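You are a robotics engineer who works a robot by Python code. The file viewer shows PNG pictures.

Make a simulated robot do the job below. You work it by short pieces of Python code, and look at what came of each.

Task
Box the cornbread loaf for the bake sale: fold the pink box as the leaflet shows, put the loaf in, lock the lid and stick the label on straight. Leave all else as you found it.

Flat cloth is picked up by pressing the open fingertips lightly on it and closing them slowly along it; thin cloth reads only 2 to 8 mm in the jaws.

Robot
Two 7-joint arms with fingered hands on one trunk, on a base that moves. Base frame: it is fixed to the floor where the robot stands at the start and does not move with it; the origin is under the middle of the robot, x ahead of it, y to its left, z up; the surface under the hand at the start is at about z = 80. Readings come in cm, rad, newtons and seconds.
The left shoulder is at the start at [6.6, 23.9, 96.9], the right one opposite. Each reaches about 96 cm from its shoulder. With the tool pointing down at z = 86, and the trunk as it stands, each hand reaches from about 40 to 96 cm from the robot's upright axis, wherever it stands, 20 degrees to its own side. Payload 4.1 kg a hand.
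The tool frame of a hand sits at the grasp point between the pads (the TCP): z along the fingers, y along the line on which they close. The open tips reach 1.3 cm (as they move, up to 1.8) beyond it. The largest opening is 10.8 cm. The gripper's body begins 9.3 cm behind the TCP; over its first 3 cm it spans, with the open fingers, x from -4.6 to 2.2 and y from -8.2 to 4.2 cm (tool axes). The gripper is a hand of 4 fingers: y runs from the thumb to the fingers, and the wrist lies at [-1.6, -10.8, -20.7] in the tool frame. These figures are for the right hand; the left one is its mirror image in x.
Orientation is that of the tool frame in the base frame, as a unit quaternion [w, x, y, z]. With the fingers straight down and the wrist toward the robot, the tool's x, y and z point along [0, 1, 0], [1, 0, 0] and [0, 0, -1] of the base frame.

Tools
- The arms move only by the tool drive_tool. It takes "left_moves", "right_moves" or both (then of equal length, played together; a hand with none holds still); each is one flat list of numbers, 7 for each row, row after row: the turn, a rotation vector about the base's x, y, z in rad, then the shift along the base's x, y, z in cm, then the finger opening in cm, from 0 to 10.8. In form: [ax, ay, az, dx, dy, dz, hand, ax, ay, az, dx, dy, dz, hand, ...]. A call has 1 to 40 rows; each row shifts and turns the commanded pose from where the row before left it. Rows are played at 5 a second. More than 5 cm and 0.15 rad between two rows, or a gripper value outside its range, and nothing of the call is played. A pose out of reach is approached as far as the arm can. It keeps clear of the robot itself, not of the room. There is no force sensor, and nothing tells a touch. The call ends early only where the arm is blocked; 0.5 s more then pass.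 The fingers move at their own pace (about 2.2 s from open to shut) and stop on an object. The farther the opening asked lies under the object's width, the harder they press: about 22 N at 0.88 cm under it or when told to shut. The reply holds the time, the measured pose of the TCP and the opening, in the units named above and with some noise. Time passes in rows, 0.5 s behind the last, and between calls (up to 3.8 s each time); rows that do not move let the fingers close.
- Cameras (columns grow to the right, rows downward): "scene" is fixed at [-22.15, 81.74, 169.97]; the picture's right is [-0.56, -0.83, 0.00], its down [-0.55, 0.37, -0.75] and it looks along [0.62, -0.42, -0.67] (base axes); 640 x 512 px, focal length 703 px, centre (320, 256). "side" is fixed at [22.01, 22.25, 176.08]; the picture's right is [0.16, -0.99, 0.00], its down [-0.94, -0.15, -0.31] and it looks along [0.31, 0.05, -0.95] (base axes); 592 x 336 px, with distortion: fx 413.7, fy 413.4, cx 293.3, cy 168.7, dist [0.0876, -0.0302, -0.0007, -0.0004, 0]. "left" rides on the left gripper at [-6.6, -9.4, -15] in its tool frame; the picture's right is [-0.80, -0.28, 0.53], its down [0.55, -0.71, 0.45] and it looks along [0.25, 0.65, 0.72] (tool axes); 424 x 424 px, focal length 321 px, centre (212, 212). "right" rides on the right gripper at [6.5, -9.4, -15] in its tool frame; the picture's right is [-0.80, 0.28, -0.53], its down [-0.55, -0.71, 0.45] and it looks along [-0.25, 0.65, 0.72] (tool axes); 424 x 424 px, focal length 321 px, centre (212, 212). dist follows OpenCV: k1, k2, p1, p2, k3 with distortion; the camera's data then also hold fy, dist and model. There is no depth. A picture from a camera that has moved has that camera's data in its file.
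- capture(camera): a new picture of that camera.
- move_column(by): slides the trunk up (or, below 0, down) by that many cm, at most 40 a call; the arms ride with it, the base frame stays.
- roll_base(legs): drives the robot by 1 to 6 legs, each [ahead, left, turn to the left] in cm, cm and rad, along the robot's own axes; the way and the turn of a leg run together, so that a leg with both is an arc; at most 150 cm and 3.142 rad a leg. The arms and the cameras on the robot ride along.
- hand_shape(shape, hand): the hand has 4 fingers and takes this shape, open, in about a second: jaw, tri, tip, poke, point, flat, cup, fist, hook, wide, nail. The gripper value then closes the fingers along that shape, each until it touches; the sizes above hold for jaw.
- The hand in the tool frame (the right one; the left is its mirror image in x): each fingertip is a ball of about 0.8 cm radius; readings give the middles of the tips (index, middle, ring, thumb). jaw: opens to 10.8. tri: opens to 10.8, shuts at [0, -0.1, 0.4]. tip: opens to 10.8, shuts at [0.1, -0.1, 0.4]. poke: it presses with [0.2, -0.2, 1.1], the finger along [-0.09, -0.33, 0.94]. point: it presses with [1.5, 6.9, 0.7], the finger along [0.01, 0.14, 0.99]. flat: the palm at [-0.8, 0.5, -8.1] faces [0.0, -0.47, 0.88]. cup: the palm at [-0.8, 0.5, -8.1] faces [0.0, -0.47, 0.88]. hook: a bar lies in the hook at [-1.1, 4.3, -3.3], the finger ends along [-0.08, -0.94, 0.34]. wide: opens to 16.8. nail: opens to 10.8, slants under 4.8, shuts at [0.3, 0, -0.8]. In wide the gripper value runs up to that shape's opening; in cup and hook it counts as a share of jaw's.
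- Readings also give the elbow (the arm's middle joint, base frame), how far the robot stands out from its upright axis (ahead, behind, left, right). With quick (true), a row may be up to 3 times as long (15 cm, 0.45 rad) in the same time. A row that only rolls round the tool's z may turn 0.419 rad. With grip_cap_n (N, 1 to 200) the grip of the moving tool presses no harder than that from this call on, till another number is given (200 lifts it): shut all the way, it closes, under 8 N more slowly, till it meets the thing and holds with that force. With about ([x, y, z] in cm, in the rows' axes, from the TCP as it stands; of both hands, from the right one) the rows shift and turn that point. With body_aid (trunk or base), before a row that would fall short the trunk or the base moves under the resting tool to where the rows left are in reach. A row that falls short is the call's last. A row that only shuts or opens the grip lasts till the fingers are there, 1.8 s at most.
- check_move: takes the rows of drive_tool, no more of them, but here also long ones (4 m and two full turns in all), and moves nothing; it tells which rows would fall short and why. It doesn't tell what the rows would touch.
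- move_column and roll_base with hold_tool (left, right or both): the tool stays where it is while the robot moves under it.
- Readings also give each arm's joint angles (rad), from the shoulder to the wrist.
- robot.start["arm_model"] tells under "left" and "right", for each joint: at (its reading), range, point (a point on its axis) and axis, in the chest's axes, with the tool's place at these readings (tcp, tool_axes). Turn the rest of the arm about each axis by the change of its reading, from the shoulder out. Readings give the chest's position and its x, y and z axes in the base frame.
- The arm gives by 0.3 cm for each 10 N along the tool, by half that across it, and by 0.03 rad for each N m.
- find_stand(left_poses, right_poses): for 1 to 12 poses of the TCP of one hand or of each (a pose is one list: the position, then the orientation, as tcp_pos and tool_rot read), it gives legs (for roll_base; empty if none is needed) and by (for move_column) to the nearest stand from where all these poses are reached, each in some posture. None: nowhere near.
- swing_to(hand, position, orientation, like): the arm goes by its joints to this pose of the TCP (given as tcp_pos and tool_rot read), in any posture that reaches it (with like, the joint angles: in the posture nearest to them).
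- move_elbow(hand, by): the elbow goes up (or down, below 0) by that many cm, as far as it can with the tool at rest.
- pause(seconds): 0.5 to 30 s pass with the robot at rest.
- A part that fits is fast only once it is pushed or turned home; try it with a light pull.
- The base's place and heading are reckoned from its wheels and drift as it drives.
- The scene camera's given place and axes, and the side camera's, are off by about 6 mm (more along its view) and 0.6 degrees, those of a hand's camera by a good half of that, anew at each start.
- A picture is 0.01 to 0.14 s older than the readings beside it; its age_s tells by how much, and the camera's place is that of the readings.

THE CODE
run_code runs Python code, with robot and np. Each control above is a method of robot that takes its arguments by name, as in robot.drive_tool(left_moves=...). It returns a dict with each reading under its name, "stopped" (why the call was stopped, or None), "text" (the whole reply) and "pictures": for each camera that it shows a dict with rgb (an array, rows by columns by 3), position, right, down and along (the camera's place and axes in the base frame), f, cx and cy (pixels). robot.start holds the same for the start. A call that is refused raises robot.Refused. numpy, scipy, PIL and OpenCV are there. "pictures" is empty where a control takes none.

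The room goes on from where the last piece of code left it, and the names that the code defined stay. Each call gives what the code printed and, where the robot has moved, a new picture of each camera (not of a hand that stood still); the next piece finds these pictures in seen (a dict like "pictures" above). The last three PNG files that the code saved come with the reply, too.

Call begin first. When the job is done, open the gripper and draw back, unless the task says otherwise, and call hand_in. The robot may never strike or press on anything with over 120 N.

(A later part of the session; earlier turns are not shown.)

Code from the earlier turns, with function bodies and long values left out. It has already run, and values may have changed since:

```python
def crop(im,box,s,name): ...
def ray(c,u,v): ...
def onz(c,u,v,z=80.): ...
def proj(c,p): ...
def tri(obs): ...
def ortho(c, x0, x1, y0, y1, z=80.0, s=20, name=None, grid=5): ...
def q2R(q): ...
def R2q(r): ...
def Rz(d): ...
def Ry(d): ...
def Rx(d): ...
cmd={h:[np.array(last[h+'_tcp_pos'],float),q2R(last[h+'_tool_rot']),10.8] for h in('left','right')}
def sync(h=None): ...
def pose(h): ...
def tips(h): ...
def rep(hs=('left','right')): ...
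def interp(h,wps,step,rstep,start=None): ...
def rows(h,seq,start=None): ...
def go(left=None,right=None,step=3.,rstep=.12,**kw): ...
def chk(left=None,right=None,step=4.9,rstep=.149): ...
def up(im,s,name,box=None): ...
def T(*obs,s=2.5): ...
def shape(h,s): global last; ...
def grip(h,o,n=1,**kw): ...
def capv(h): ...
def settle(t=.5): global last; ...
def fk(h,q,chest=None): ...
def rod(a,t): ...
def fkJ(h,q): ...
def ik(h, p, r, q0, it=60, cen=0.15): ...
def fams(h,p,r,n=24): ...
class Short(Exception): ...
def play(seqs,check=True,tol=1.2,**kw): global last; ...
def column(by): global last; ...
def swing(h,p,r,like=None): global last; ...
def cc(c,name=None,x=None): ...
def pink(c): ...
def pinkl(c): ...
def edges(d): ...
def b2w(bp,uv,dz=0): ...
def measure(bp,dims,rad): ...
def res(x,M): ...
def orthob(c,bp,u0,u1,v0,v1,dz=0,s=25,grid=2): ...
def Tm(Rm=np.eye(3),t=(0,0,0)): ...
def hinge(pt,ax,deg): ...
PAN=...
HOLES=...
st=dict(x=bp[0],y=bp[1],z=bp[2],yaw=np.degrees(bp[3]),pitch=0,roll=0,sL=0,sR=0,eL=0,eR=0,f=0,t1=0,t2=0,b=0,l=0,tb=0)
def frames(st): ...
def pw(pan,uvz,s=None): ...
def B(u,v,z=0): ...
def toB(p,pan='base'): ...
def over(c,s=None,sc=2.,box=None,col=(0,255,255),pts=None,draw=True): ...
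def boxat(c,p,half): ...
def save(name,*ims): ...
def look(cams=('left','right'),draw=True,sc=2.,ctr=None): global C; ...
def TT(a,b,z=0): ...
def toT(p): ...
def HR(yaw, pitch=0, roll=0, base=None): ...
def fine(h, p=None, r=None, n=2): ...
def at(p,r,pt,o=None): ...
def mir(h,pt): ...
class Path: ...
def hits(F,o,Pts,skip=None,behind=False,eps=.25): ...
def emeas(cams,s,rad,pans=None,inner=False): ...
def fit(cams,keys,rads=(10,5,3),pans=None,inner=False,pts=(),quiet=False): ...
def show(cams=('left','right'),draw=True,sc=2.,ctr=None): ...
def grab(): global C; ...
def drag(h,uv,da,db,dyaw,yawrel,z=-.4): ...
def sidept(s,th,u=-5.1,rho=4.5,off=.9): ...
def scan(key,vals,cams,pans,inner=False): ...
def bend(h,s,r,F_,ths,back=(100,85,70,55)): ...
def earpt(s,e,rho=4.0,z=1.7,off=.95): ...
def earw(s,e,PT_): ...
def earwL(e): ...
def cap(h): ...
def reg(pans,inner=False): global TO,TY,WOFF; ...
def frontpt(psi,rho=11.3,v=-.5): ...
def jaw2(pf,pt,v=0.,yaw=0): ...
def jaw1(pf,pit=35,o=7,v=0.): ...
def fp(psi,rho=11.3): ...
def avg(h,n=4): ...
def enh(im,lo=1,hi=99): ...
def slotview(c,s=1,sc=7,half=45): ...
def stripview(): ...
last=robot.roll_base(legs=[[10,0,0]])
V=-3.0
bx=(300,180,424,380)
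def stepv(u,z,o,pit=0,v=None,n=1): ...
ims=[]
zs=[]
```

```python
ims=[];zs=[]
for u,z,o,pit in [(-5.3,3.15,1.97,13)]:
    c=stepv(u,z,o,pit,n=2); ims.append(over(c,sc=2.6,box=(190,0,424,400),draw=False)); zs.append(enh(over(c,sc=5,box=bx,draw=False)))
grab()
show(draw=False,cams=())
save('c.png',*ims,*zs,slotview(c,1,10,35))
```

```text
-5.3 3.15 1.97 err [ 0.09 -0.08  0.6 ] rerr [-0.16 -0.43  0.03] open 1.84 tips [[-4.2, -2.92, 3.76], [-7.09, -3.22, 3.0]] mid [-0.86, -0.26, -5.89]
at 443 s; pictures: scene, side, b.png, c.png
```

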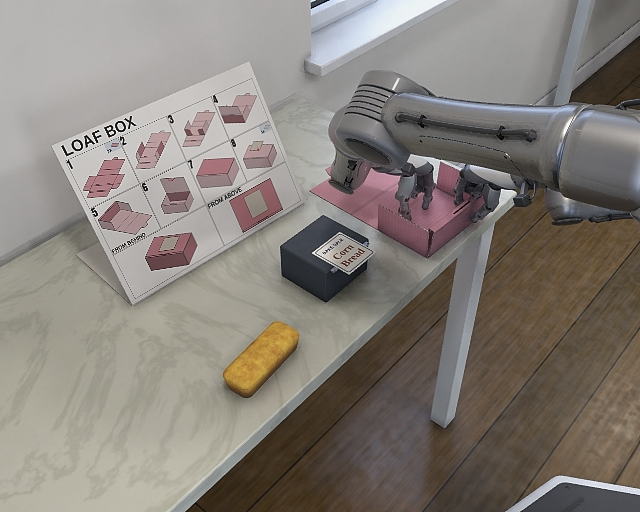

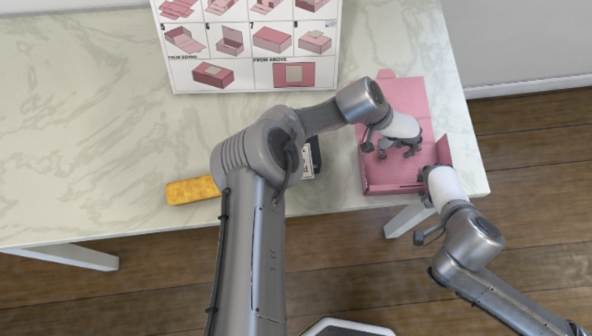

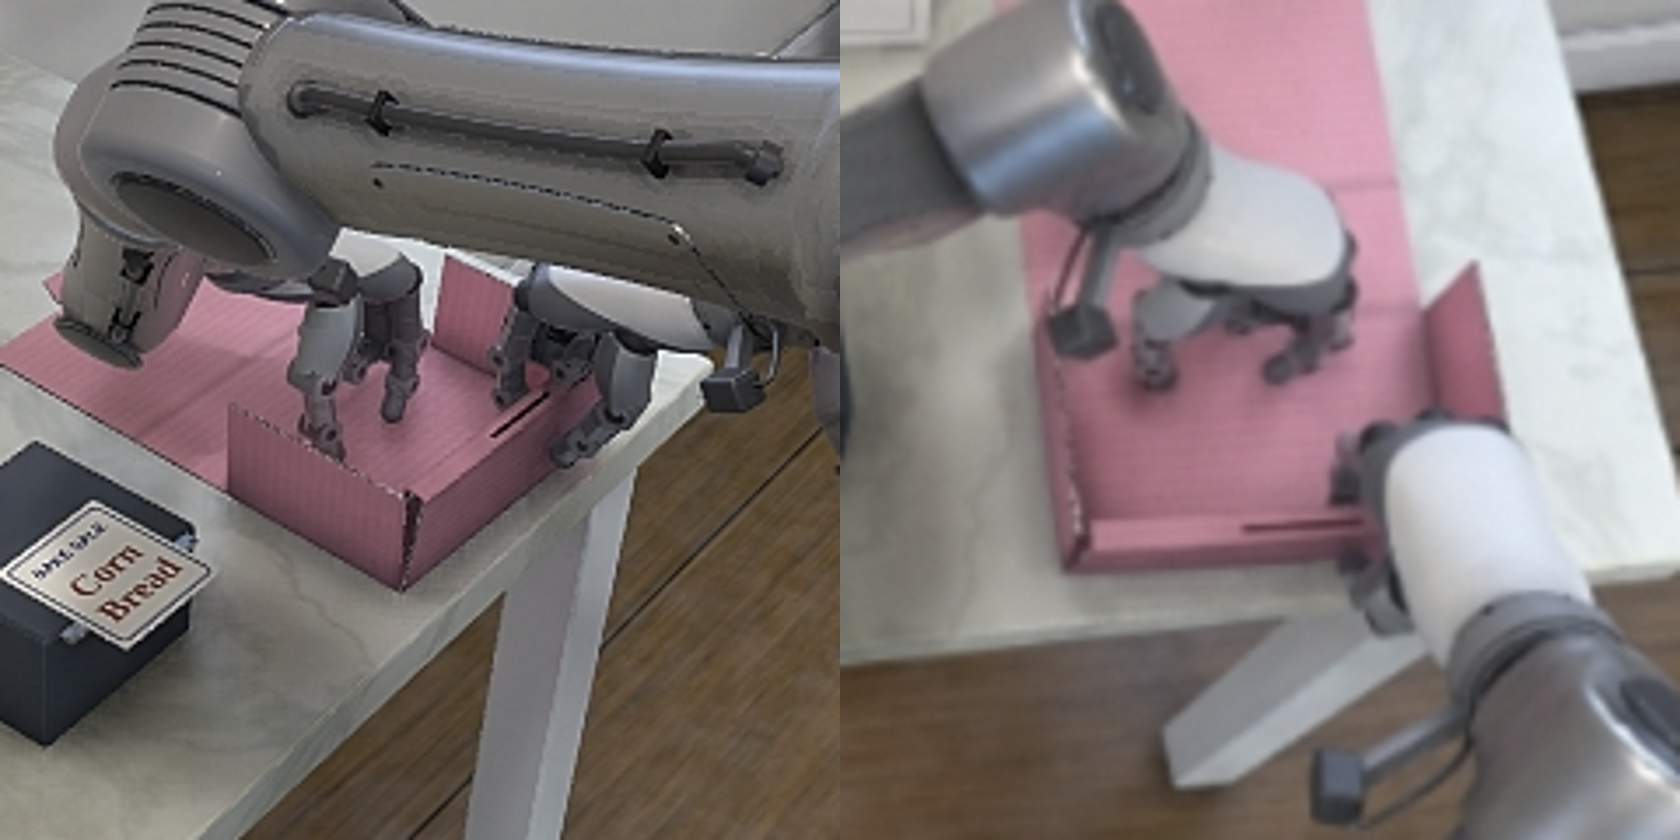

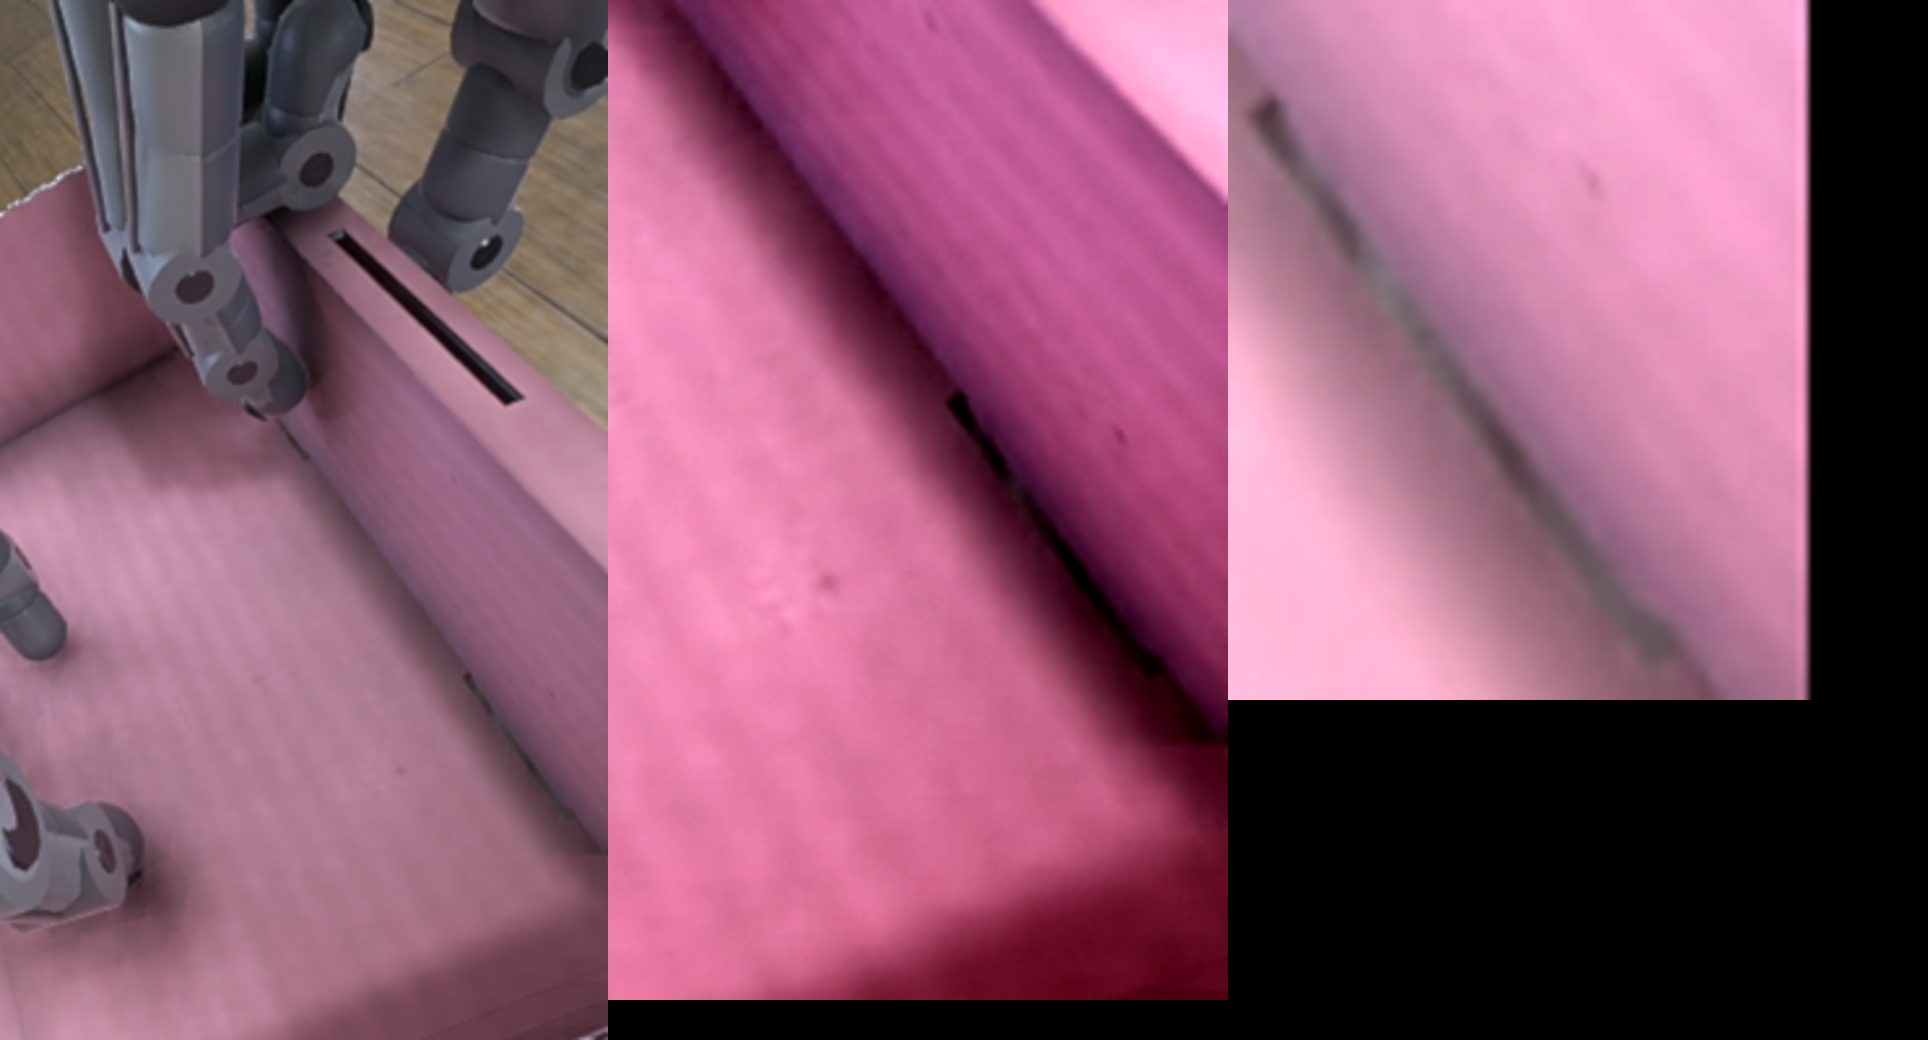

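```python
ims=[];zs=[]
for u,z,o,pit in [(-5.3,2.8,1.97,13),(-5.2,2.8,2.3,13),(-5.05,2.8,2.7,13)]:
    c=stepv(u,z,o,pit,n=2); ims.append(over(c,sc=2.6,box=(190,0,424,400),draw=False)); zs.append(enh(over(c,sc=8,box=(348,240,424,340),draw=False)))
save('c.png',*ims); save('a.png',*zs)
```

```text
-5.3 2.8 1.97 err [ 0.11 -0.07  0.87] rerr [-0.16 -0.43  0.03] open 1.84 tips [[-4.11, -2.84, 3.65], [-7.07, -3.22, 2.92]] mid [-0.97, -0.07, -6.02]
-5.2 2.8 2.3 err [ 0.24 -0.08  0.8 ] rerr [-0.21 -0.68  0.02] open 2.08 tips [[-3.71, -3.04, 3.58], [-6.98, -3.23, 2.82]] mid [-1.09, -0.15, -5.94]
right pos [53.3  -1.94 84.21] err [0.17 0.   1.24] rerr [-0.21 -0.68  0.02] open 2.67 j [ 0.41  0.37 -1.    1.79 -0.2  -1.15  1.03]
t: 447.1
left_tcp_pos: [60.51, 3.92, 81.43]
left_tool_rot: [0.01, 0.99, 0.117, -0.083]
left_opening: 4.25
left_shape: tip
left_fingertips: [[-0.04, 2.77, 0.47], [0.95, -0.38, -5.11], [2.72, -0.83, -5.97], [0.23, -2.78, 0.38]]
left_joint angles: [1.304, 0.471, -2.142, 0.929, -0.01, 0.621, 1.553]
left_elbow: [39.73, 30.79, 121.46]
right_tcp_pos: [53.3, -1.94, 84.21]
right_tool_rot: [0.076, 0.616, 0.779, 0.091]
right_opening: 2.67
right_shape: tip
right_fingertips: [[0.11, 2.08, 0.48], [-0.99, -0.57, -5.08], [-2.71, -0.67, -5.98], [-0.08, -2.2, 0.21]]
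right_joint angles: [0.41, 0.367, -1.005, 1.7
Traceback (most recent call last):
  File "code65", line 3, in <module>
    c=stepv(u,z,o,pit,n=2); ims.append(over(c,sc=2.6,box=(190,0,424,400),draw=False)); zs.append(enh(over(c,sc=8,box=(348,240,424,340),draw=False)))
  File "code58", line 4, in stepv
    grip('right',o,n)
    ~~~~^^^^^^^^^^^^^
  File "code7", line 6, in grip
    p,r,_=cmd[h]; return play({h:[(p,r,o)]*n},**kw)
                         ~~~~^^^^^^^^^^^^^^^^^^^^^^
  File "code12", line 21, in play
    raise Short('fell short')
Short: fell short
at 447 s; pictures: scene, right, side
```

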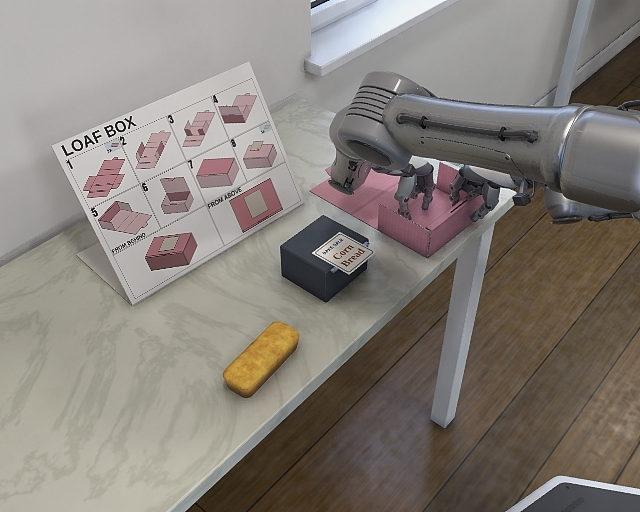

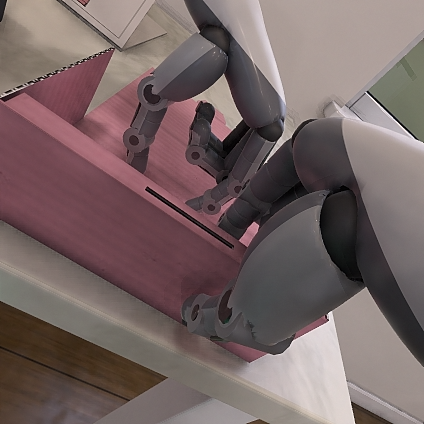

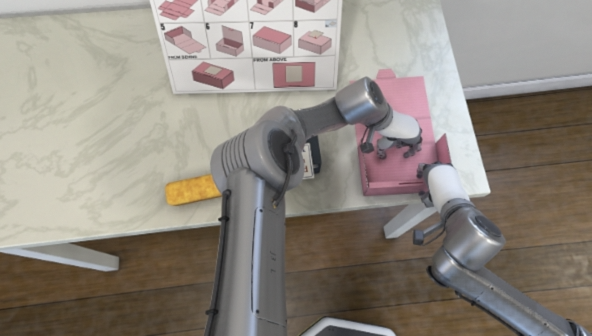

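```python
print(last['text'][-700:])
c=avg('left'); ims.append(over(c,sc=2.6,box=(190,0,424,400),draw=False)); zs.append(enh(over(c,sc=8,box=(348,240,424,340),draw=False)))
save('c.png',*ims); save('a.png',*zs)
```

```text
, -0.01, 0.621, 1.553]
left_elbow: [39.73, 30.79, 121.46]
right_tcp_pos: [53.3, -1.94, 84.21]
right_tool_rot: [0.076, 0.616, 0.779, 0.091]
right_opening: 2.67
right_shape: tip
right_fingertips: [[0.11, 2.08, 0.48], [-0.99, -0.57, -5.08], [-2.71, -0.67, -5.98], [-0.08, -2.2, 0.21]]
right_joint angles: [0.41, 0.367, -1.005, 1.787, -0.197, -1.145, 1.033]
right_elbow: [18.76, -33.69, 97.12]
right joints allow a turn about the tool's z of: [1.047, -1.396]
trunk travel left (down, up): [-80.5, 13.5]
robot x, y, heading: [-5.85, 0.09, -0.001]
stands out: [73.3, 28.9, 38.8, 41.2]
chest position: [-5.7, 0.11, 129.82]
chest axes: [[1.0, -0.0024, -0.0013], [0.0024, 1.0, 0.0002], [0.0013, -0.0002, 1.0]]
at 447 s; pictures: c.png, a.png
```

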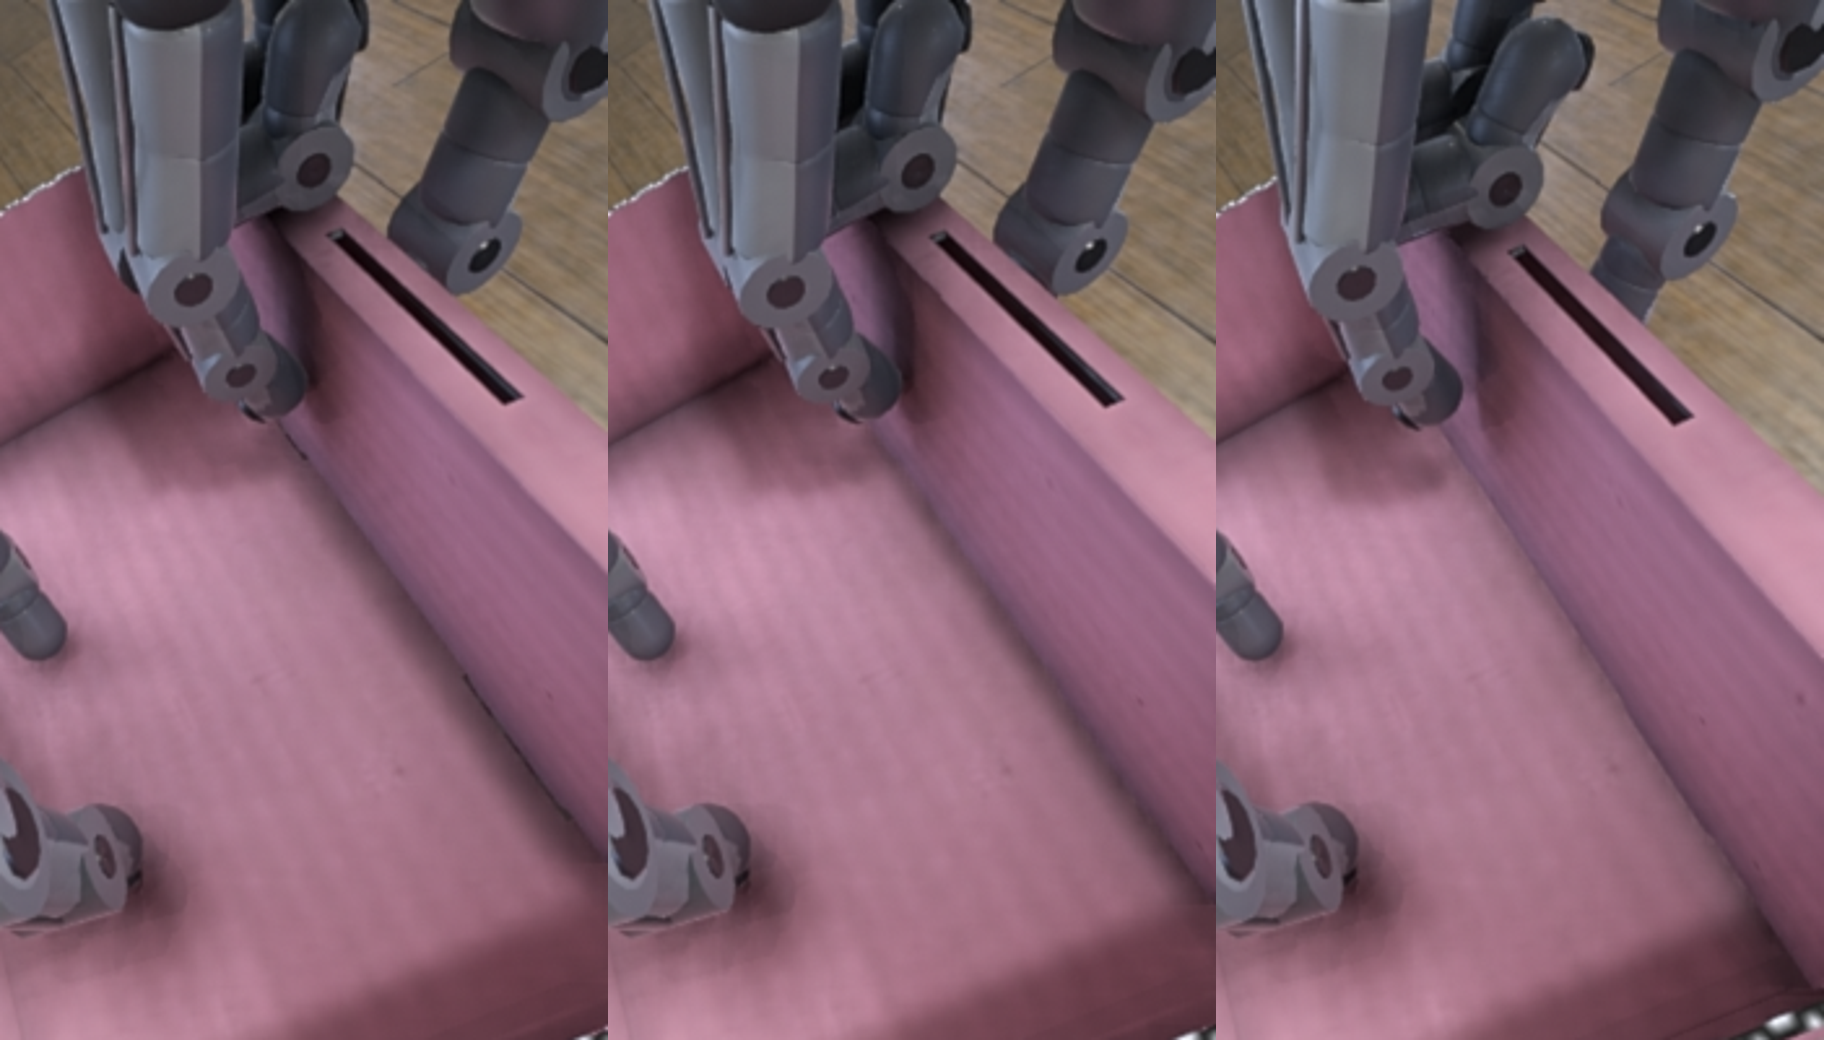

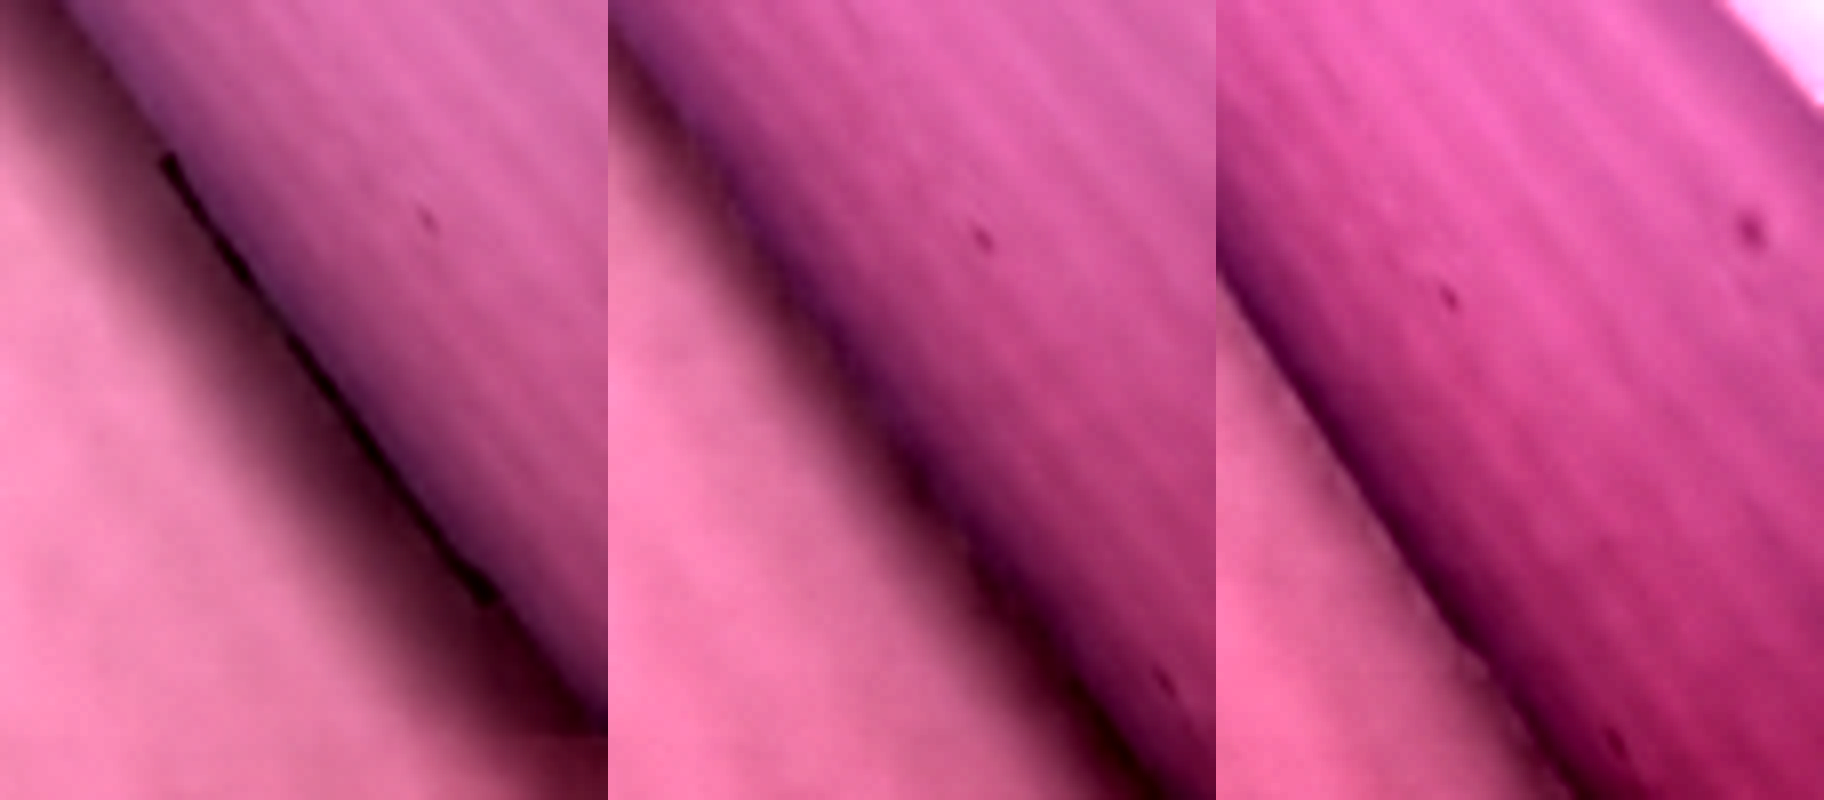

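```python
cmd['right']=[B(-5.05,V,2.8),HR(0,13),2.7]
grab(); C['left']=avg('left'); C['right']=avg('right'); C['scene']=avg('scene')
st.update(f=90,t1=88,t2=82)
fit([C['left'],C['right'],C['scene']],['f','t1','t2','sL','sR'],rads=(8,5,3),pans=['front','top','inner','sideL','sideR'],inner=True)
save('a.png',over(C['left'],sc=4,box=(190,0,424,250)),over(C['right'],sc=4,box=(0,30,240,280)))
save('b.png',over(C['scene'],sc=12,box=(400,195,470,265),draw=False),over(C['scene'],sc=12,box=(400,195,470,265)))
print(PAN['top'],PAN['inner'],PAN['earL'],HOLES)
```

```text
fit n 252 med 0.60 {'f': 94.04, 't1': 81.83, 't2': 90.96, 'sL': 88.79, 'sR': 91.51} table [ 8.03 19.85]
[(-12.85, 9.3), (-14.1, 9.3), (-14.1, -9.3), (-12.85, -9.3)] [(-14.1, 9.3), (-20.55, 9.3), (-20.55, 6.55), (-20.78, 6.45), (-20.78, 3.65), (-20.55, 3.55), (-20.55, -3.55), (-20.78, -3.65), (-20.78, -6.45), (-20.55, -6.55), (-20.55, -9.3), (-14.1, -9.3)] [(-6, 9.85), (-6, 16.05), (-9.5, 16.05), (-11.42, 15), (-11.42, 9.85)] {'base': [[(-4.72, 3.45), (-4.72, 6.65), (-5.08, 6.65), (-5.08, 3.45)], [(-4.72, -3.45), (-4.72, -6.65), (-5.08, -6.65), (-5.08, -3.45)]], 'top': [[(-13.15, 2.72), (-13.52, 2.72), (-13.52, -2.72), (-13.15, -2.72)]]}
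at 447 s; pictures: a.png, b.png
```

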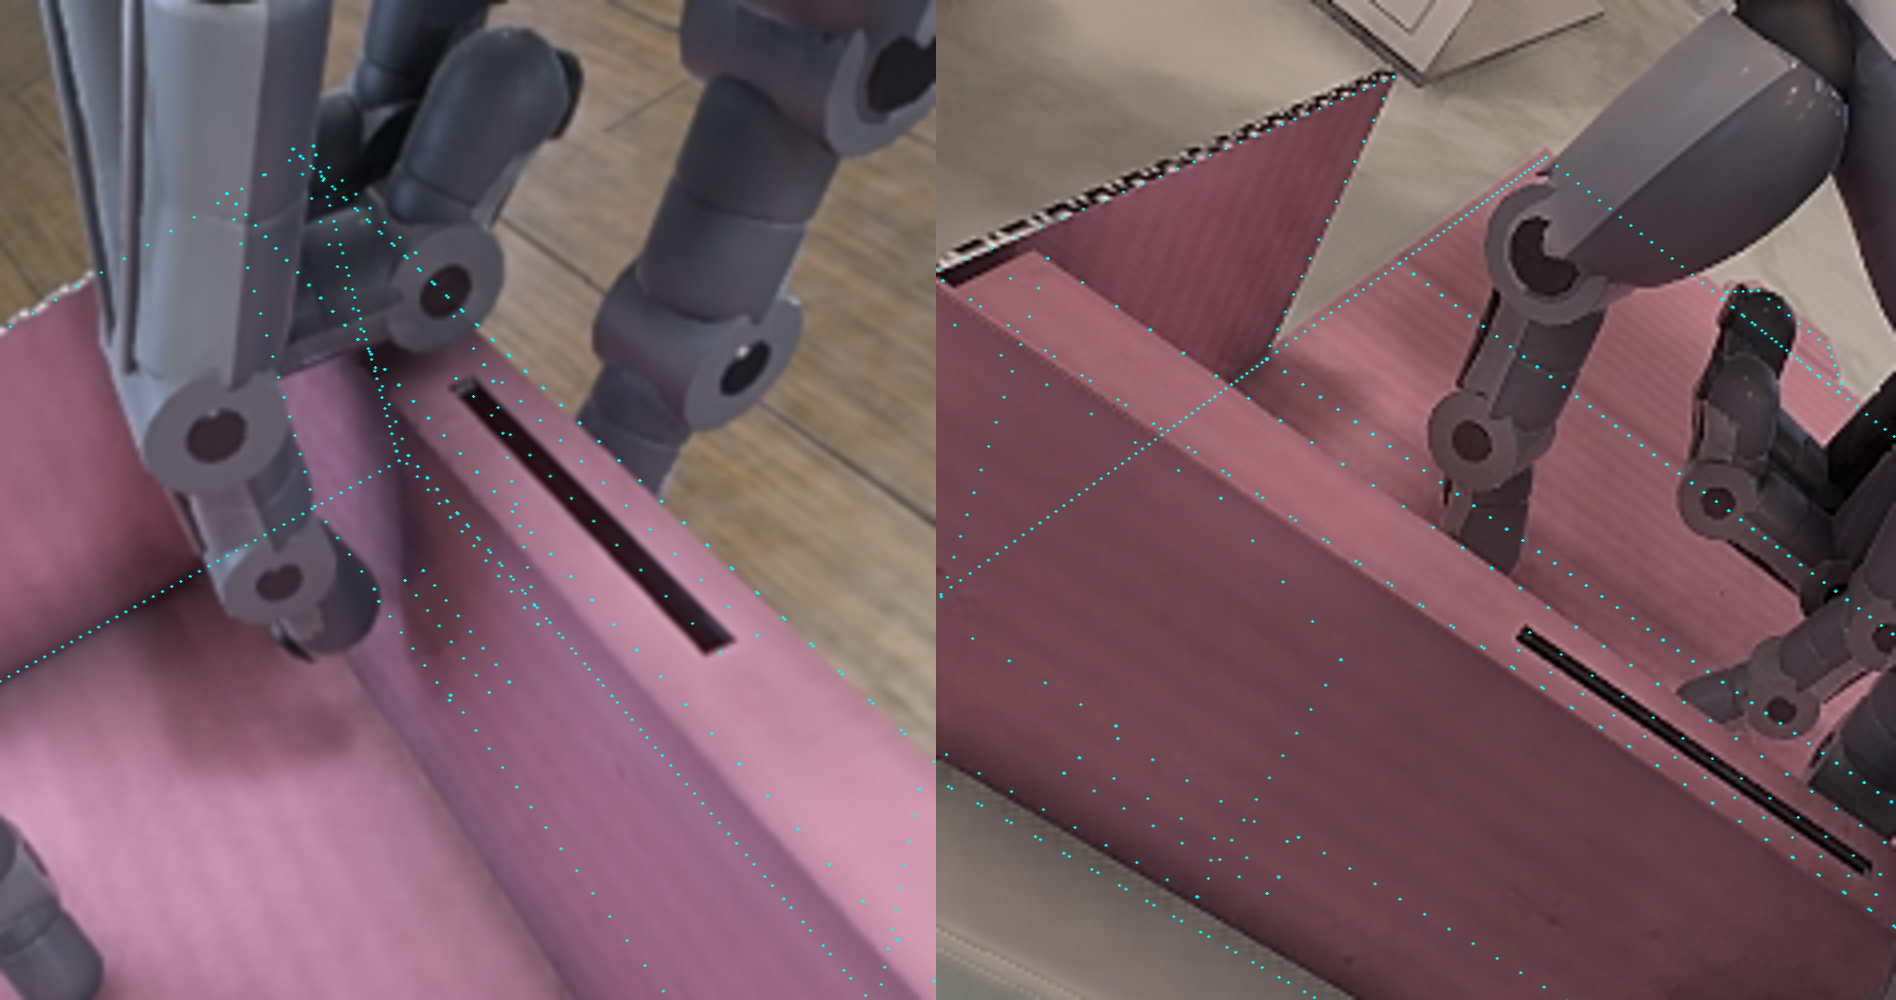

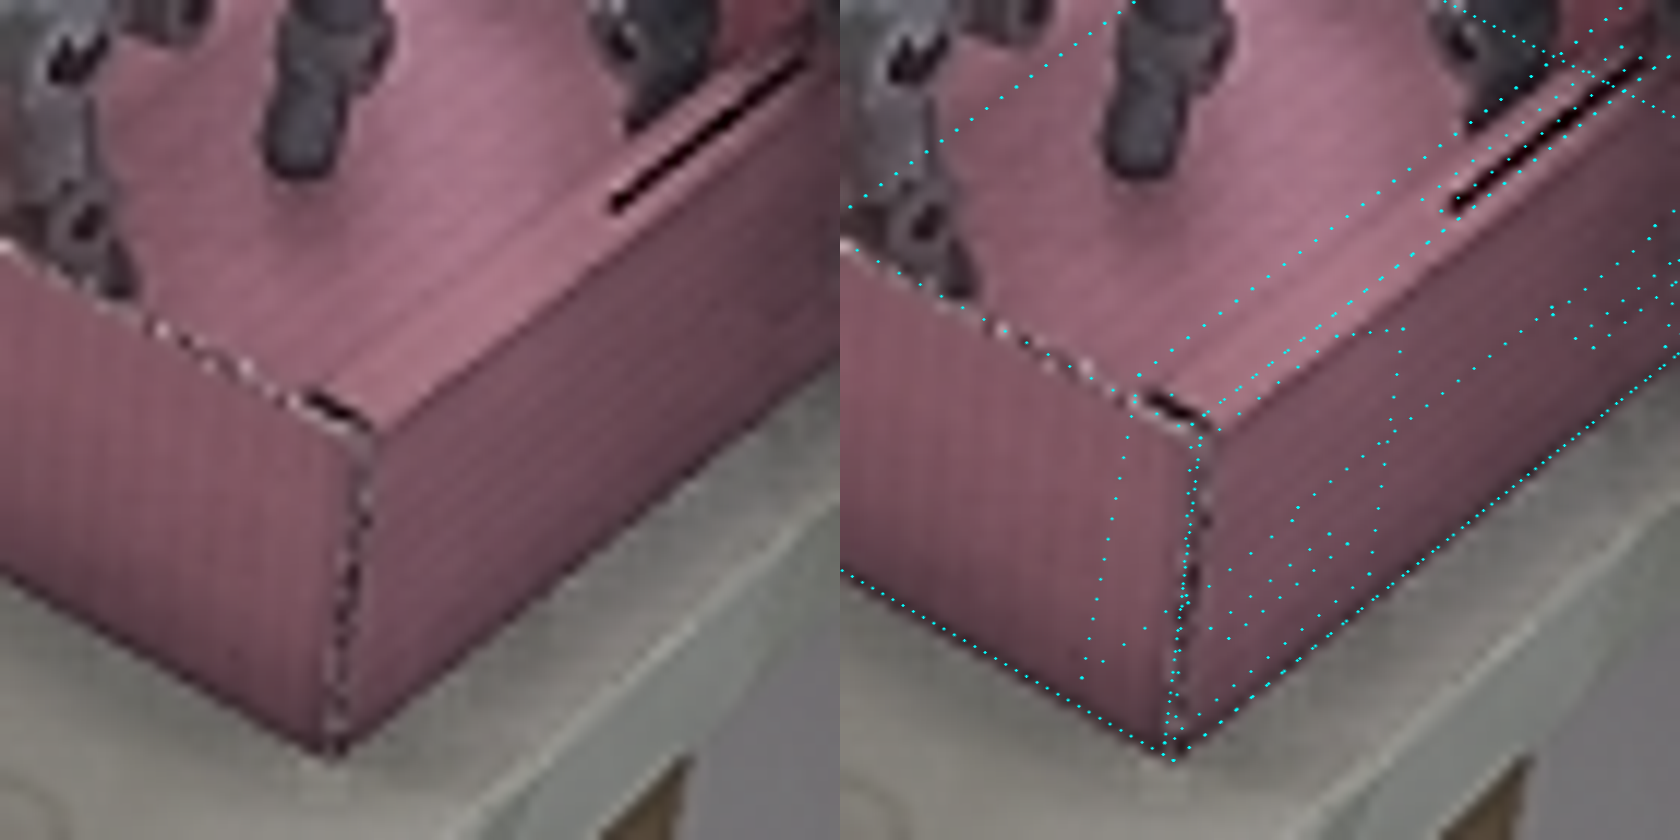

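```python
KN=np.array([-1,.13,-2.62])
K0=cmd['right'][0]+cmd['right'][1].apply(KN); print(toB(K0))
def stepk(pit,dz=0,du=0,o=2.7,n=1):
    r_=HR(0,pit); go(right=[at(K0+B(du,0,dz)-B(0,0,0),r_,KN,o)],step=.2,rstep=.02,tol=1.8)
    p,r_=pose('right'); print(pit,dz,du,o,'err',p-cmd['right'][0],'open',last['right_opening'],'tips',toB(tips('right'))[[0,3]].round(2).tolist(),'mid',last['right_fingertips'][1])
    c=avg('left'); ims.append(over(c,sc=2.,box=(190,0,424,400),draw=False)); zs.append(enh(over(c,sc=6,box=(348,240,424,340),draw=False))); return c
ims=[];zs=[]
for pit,dz in [(10,.35),(6,.35),(3,.35),(0,.35)]:
    c=stepk(pit,dz)
save('c.png',*ims); save('a.png',*zs)
```

```text
[-5.51 -4.    5.38]
10 0.35 0 2.7 err [-0.06 -0.05  0.88] open 2.74 tips [[-2.99, -2.95, 4.03], [-7.37, -3.11, 3.39]] mid [-0.86, -0.53, -5.04]
6 0.35 0 2.7 err [-0.01 -0.    0.79] open 2.74 tips [[-3.13, -2.94, 3.74], [-7.54, -3.08, 3.43]] mid [-0.98, -0.39, -5.21]
3 0.35 0 2.7 err [0.13 0.01 0.98] open 2.81 tips [[-3.15, -2.96, 3.82], [-7.56, -3.1, 3.72]] mid [-0.91, -0.49, -5.07]
0 0.35 0 2.7 err [ 0.23 -0.    1.02] open 2.75 tips [[-3.2, -2.99, 3.74], [-7.62, -3.13, 3.88]] mid [-0.87, -0.45, -5.19]
at 451 s; pictures: scene, right, side, c.png, a.png
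```

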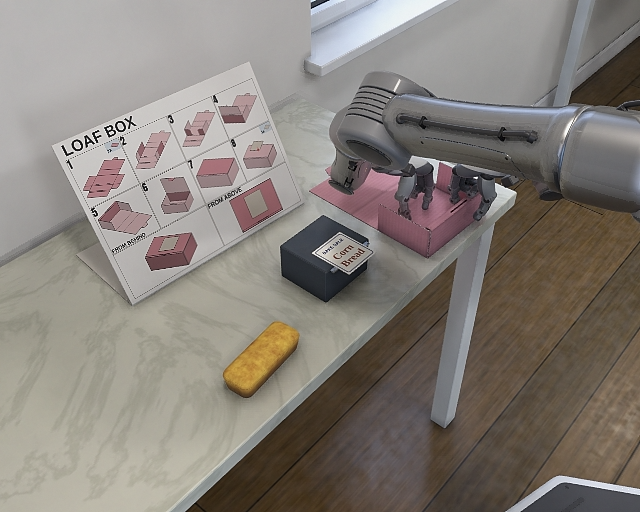

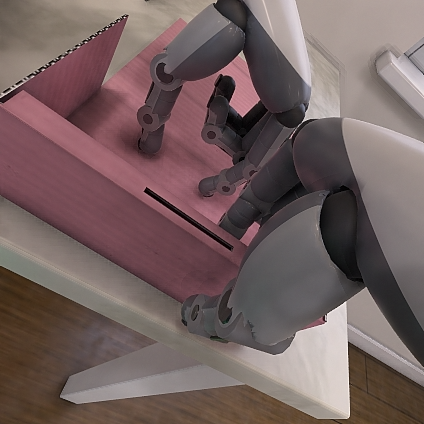

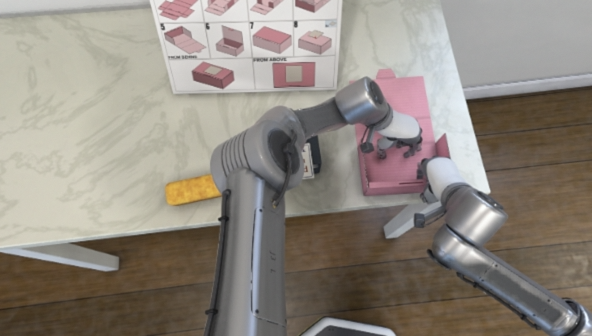

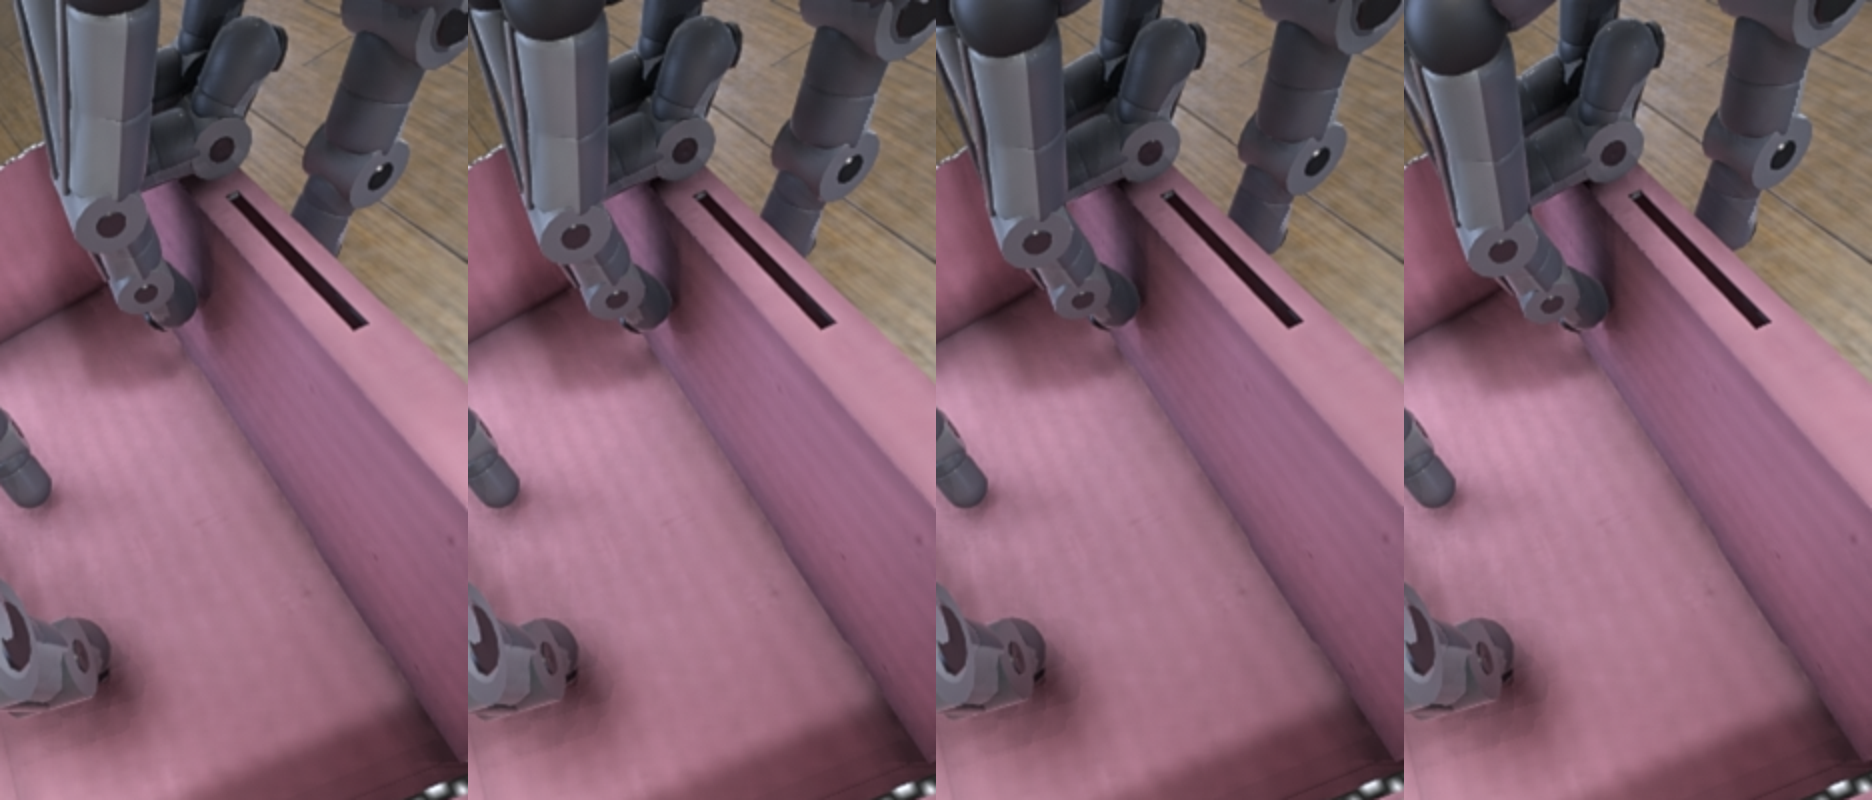

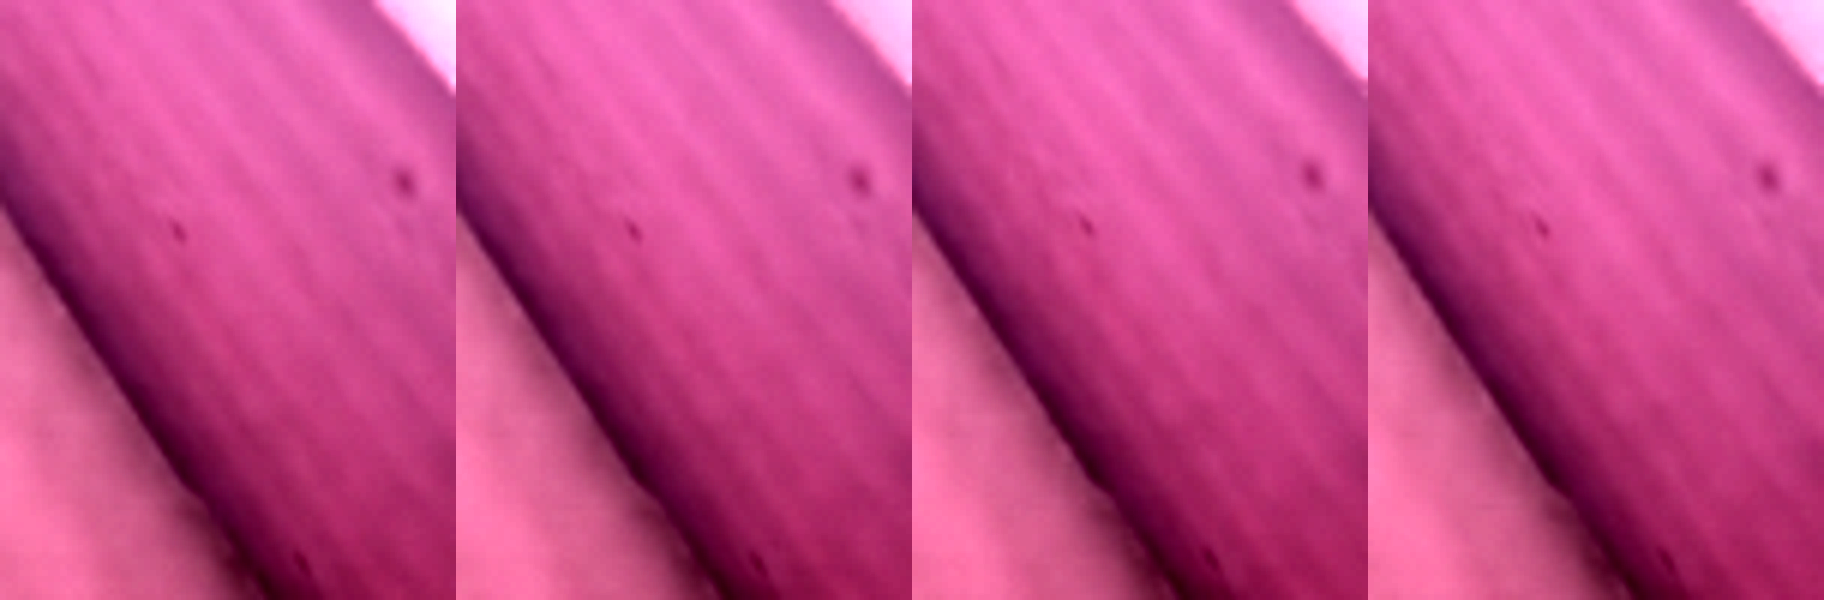

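```python
ims=[];zs=[]
for pit,dz,o in [(0,.6,2.3),(-4,.6,2.3),(-4,.6,1.9),(-8,.6,1.9)]:
    c=stepk(pit,dz,0,o)
save('c.png',*ims); save('a.png',*zs)
```

```text
0 0.6 0 2.3 err [ 0.1  -0.19  0.18] open 2.31 tips [[-4.31, -3.07, 3.41], [-6.99, -3.21, 3.28]] mid [-0.88, -0.38, -5.95]
-4 0.6 0 2.3 err [ 0.17 -0.27  0.64] open 2.35 tips [[-3.78, -3.31, 3.6], [-7.71, -3.43, 3.8]] mid [-0.89, -0.49, -5.12]
-4 0.6 0 1.9 err [ 0.25 -0.13  0.2 ] open 1.69 tips [[-4.3, -3.03, 3.07], [-7.09, -3.21, 3.45]] mid [-0.94, -0.42, -6.0]
-8 0.6 0 1.9 err [ 0.15 -0.1   0.65] open 1.78 tips [[-4.05, -3.2, 3.35], [-7.7, -3.24, 3.97]] mid [-0.92, -0.62, -5.16]
at 456 s; pictures: scene, right, side, c.png, a.png
```

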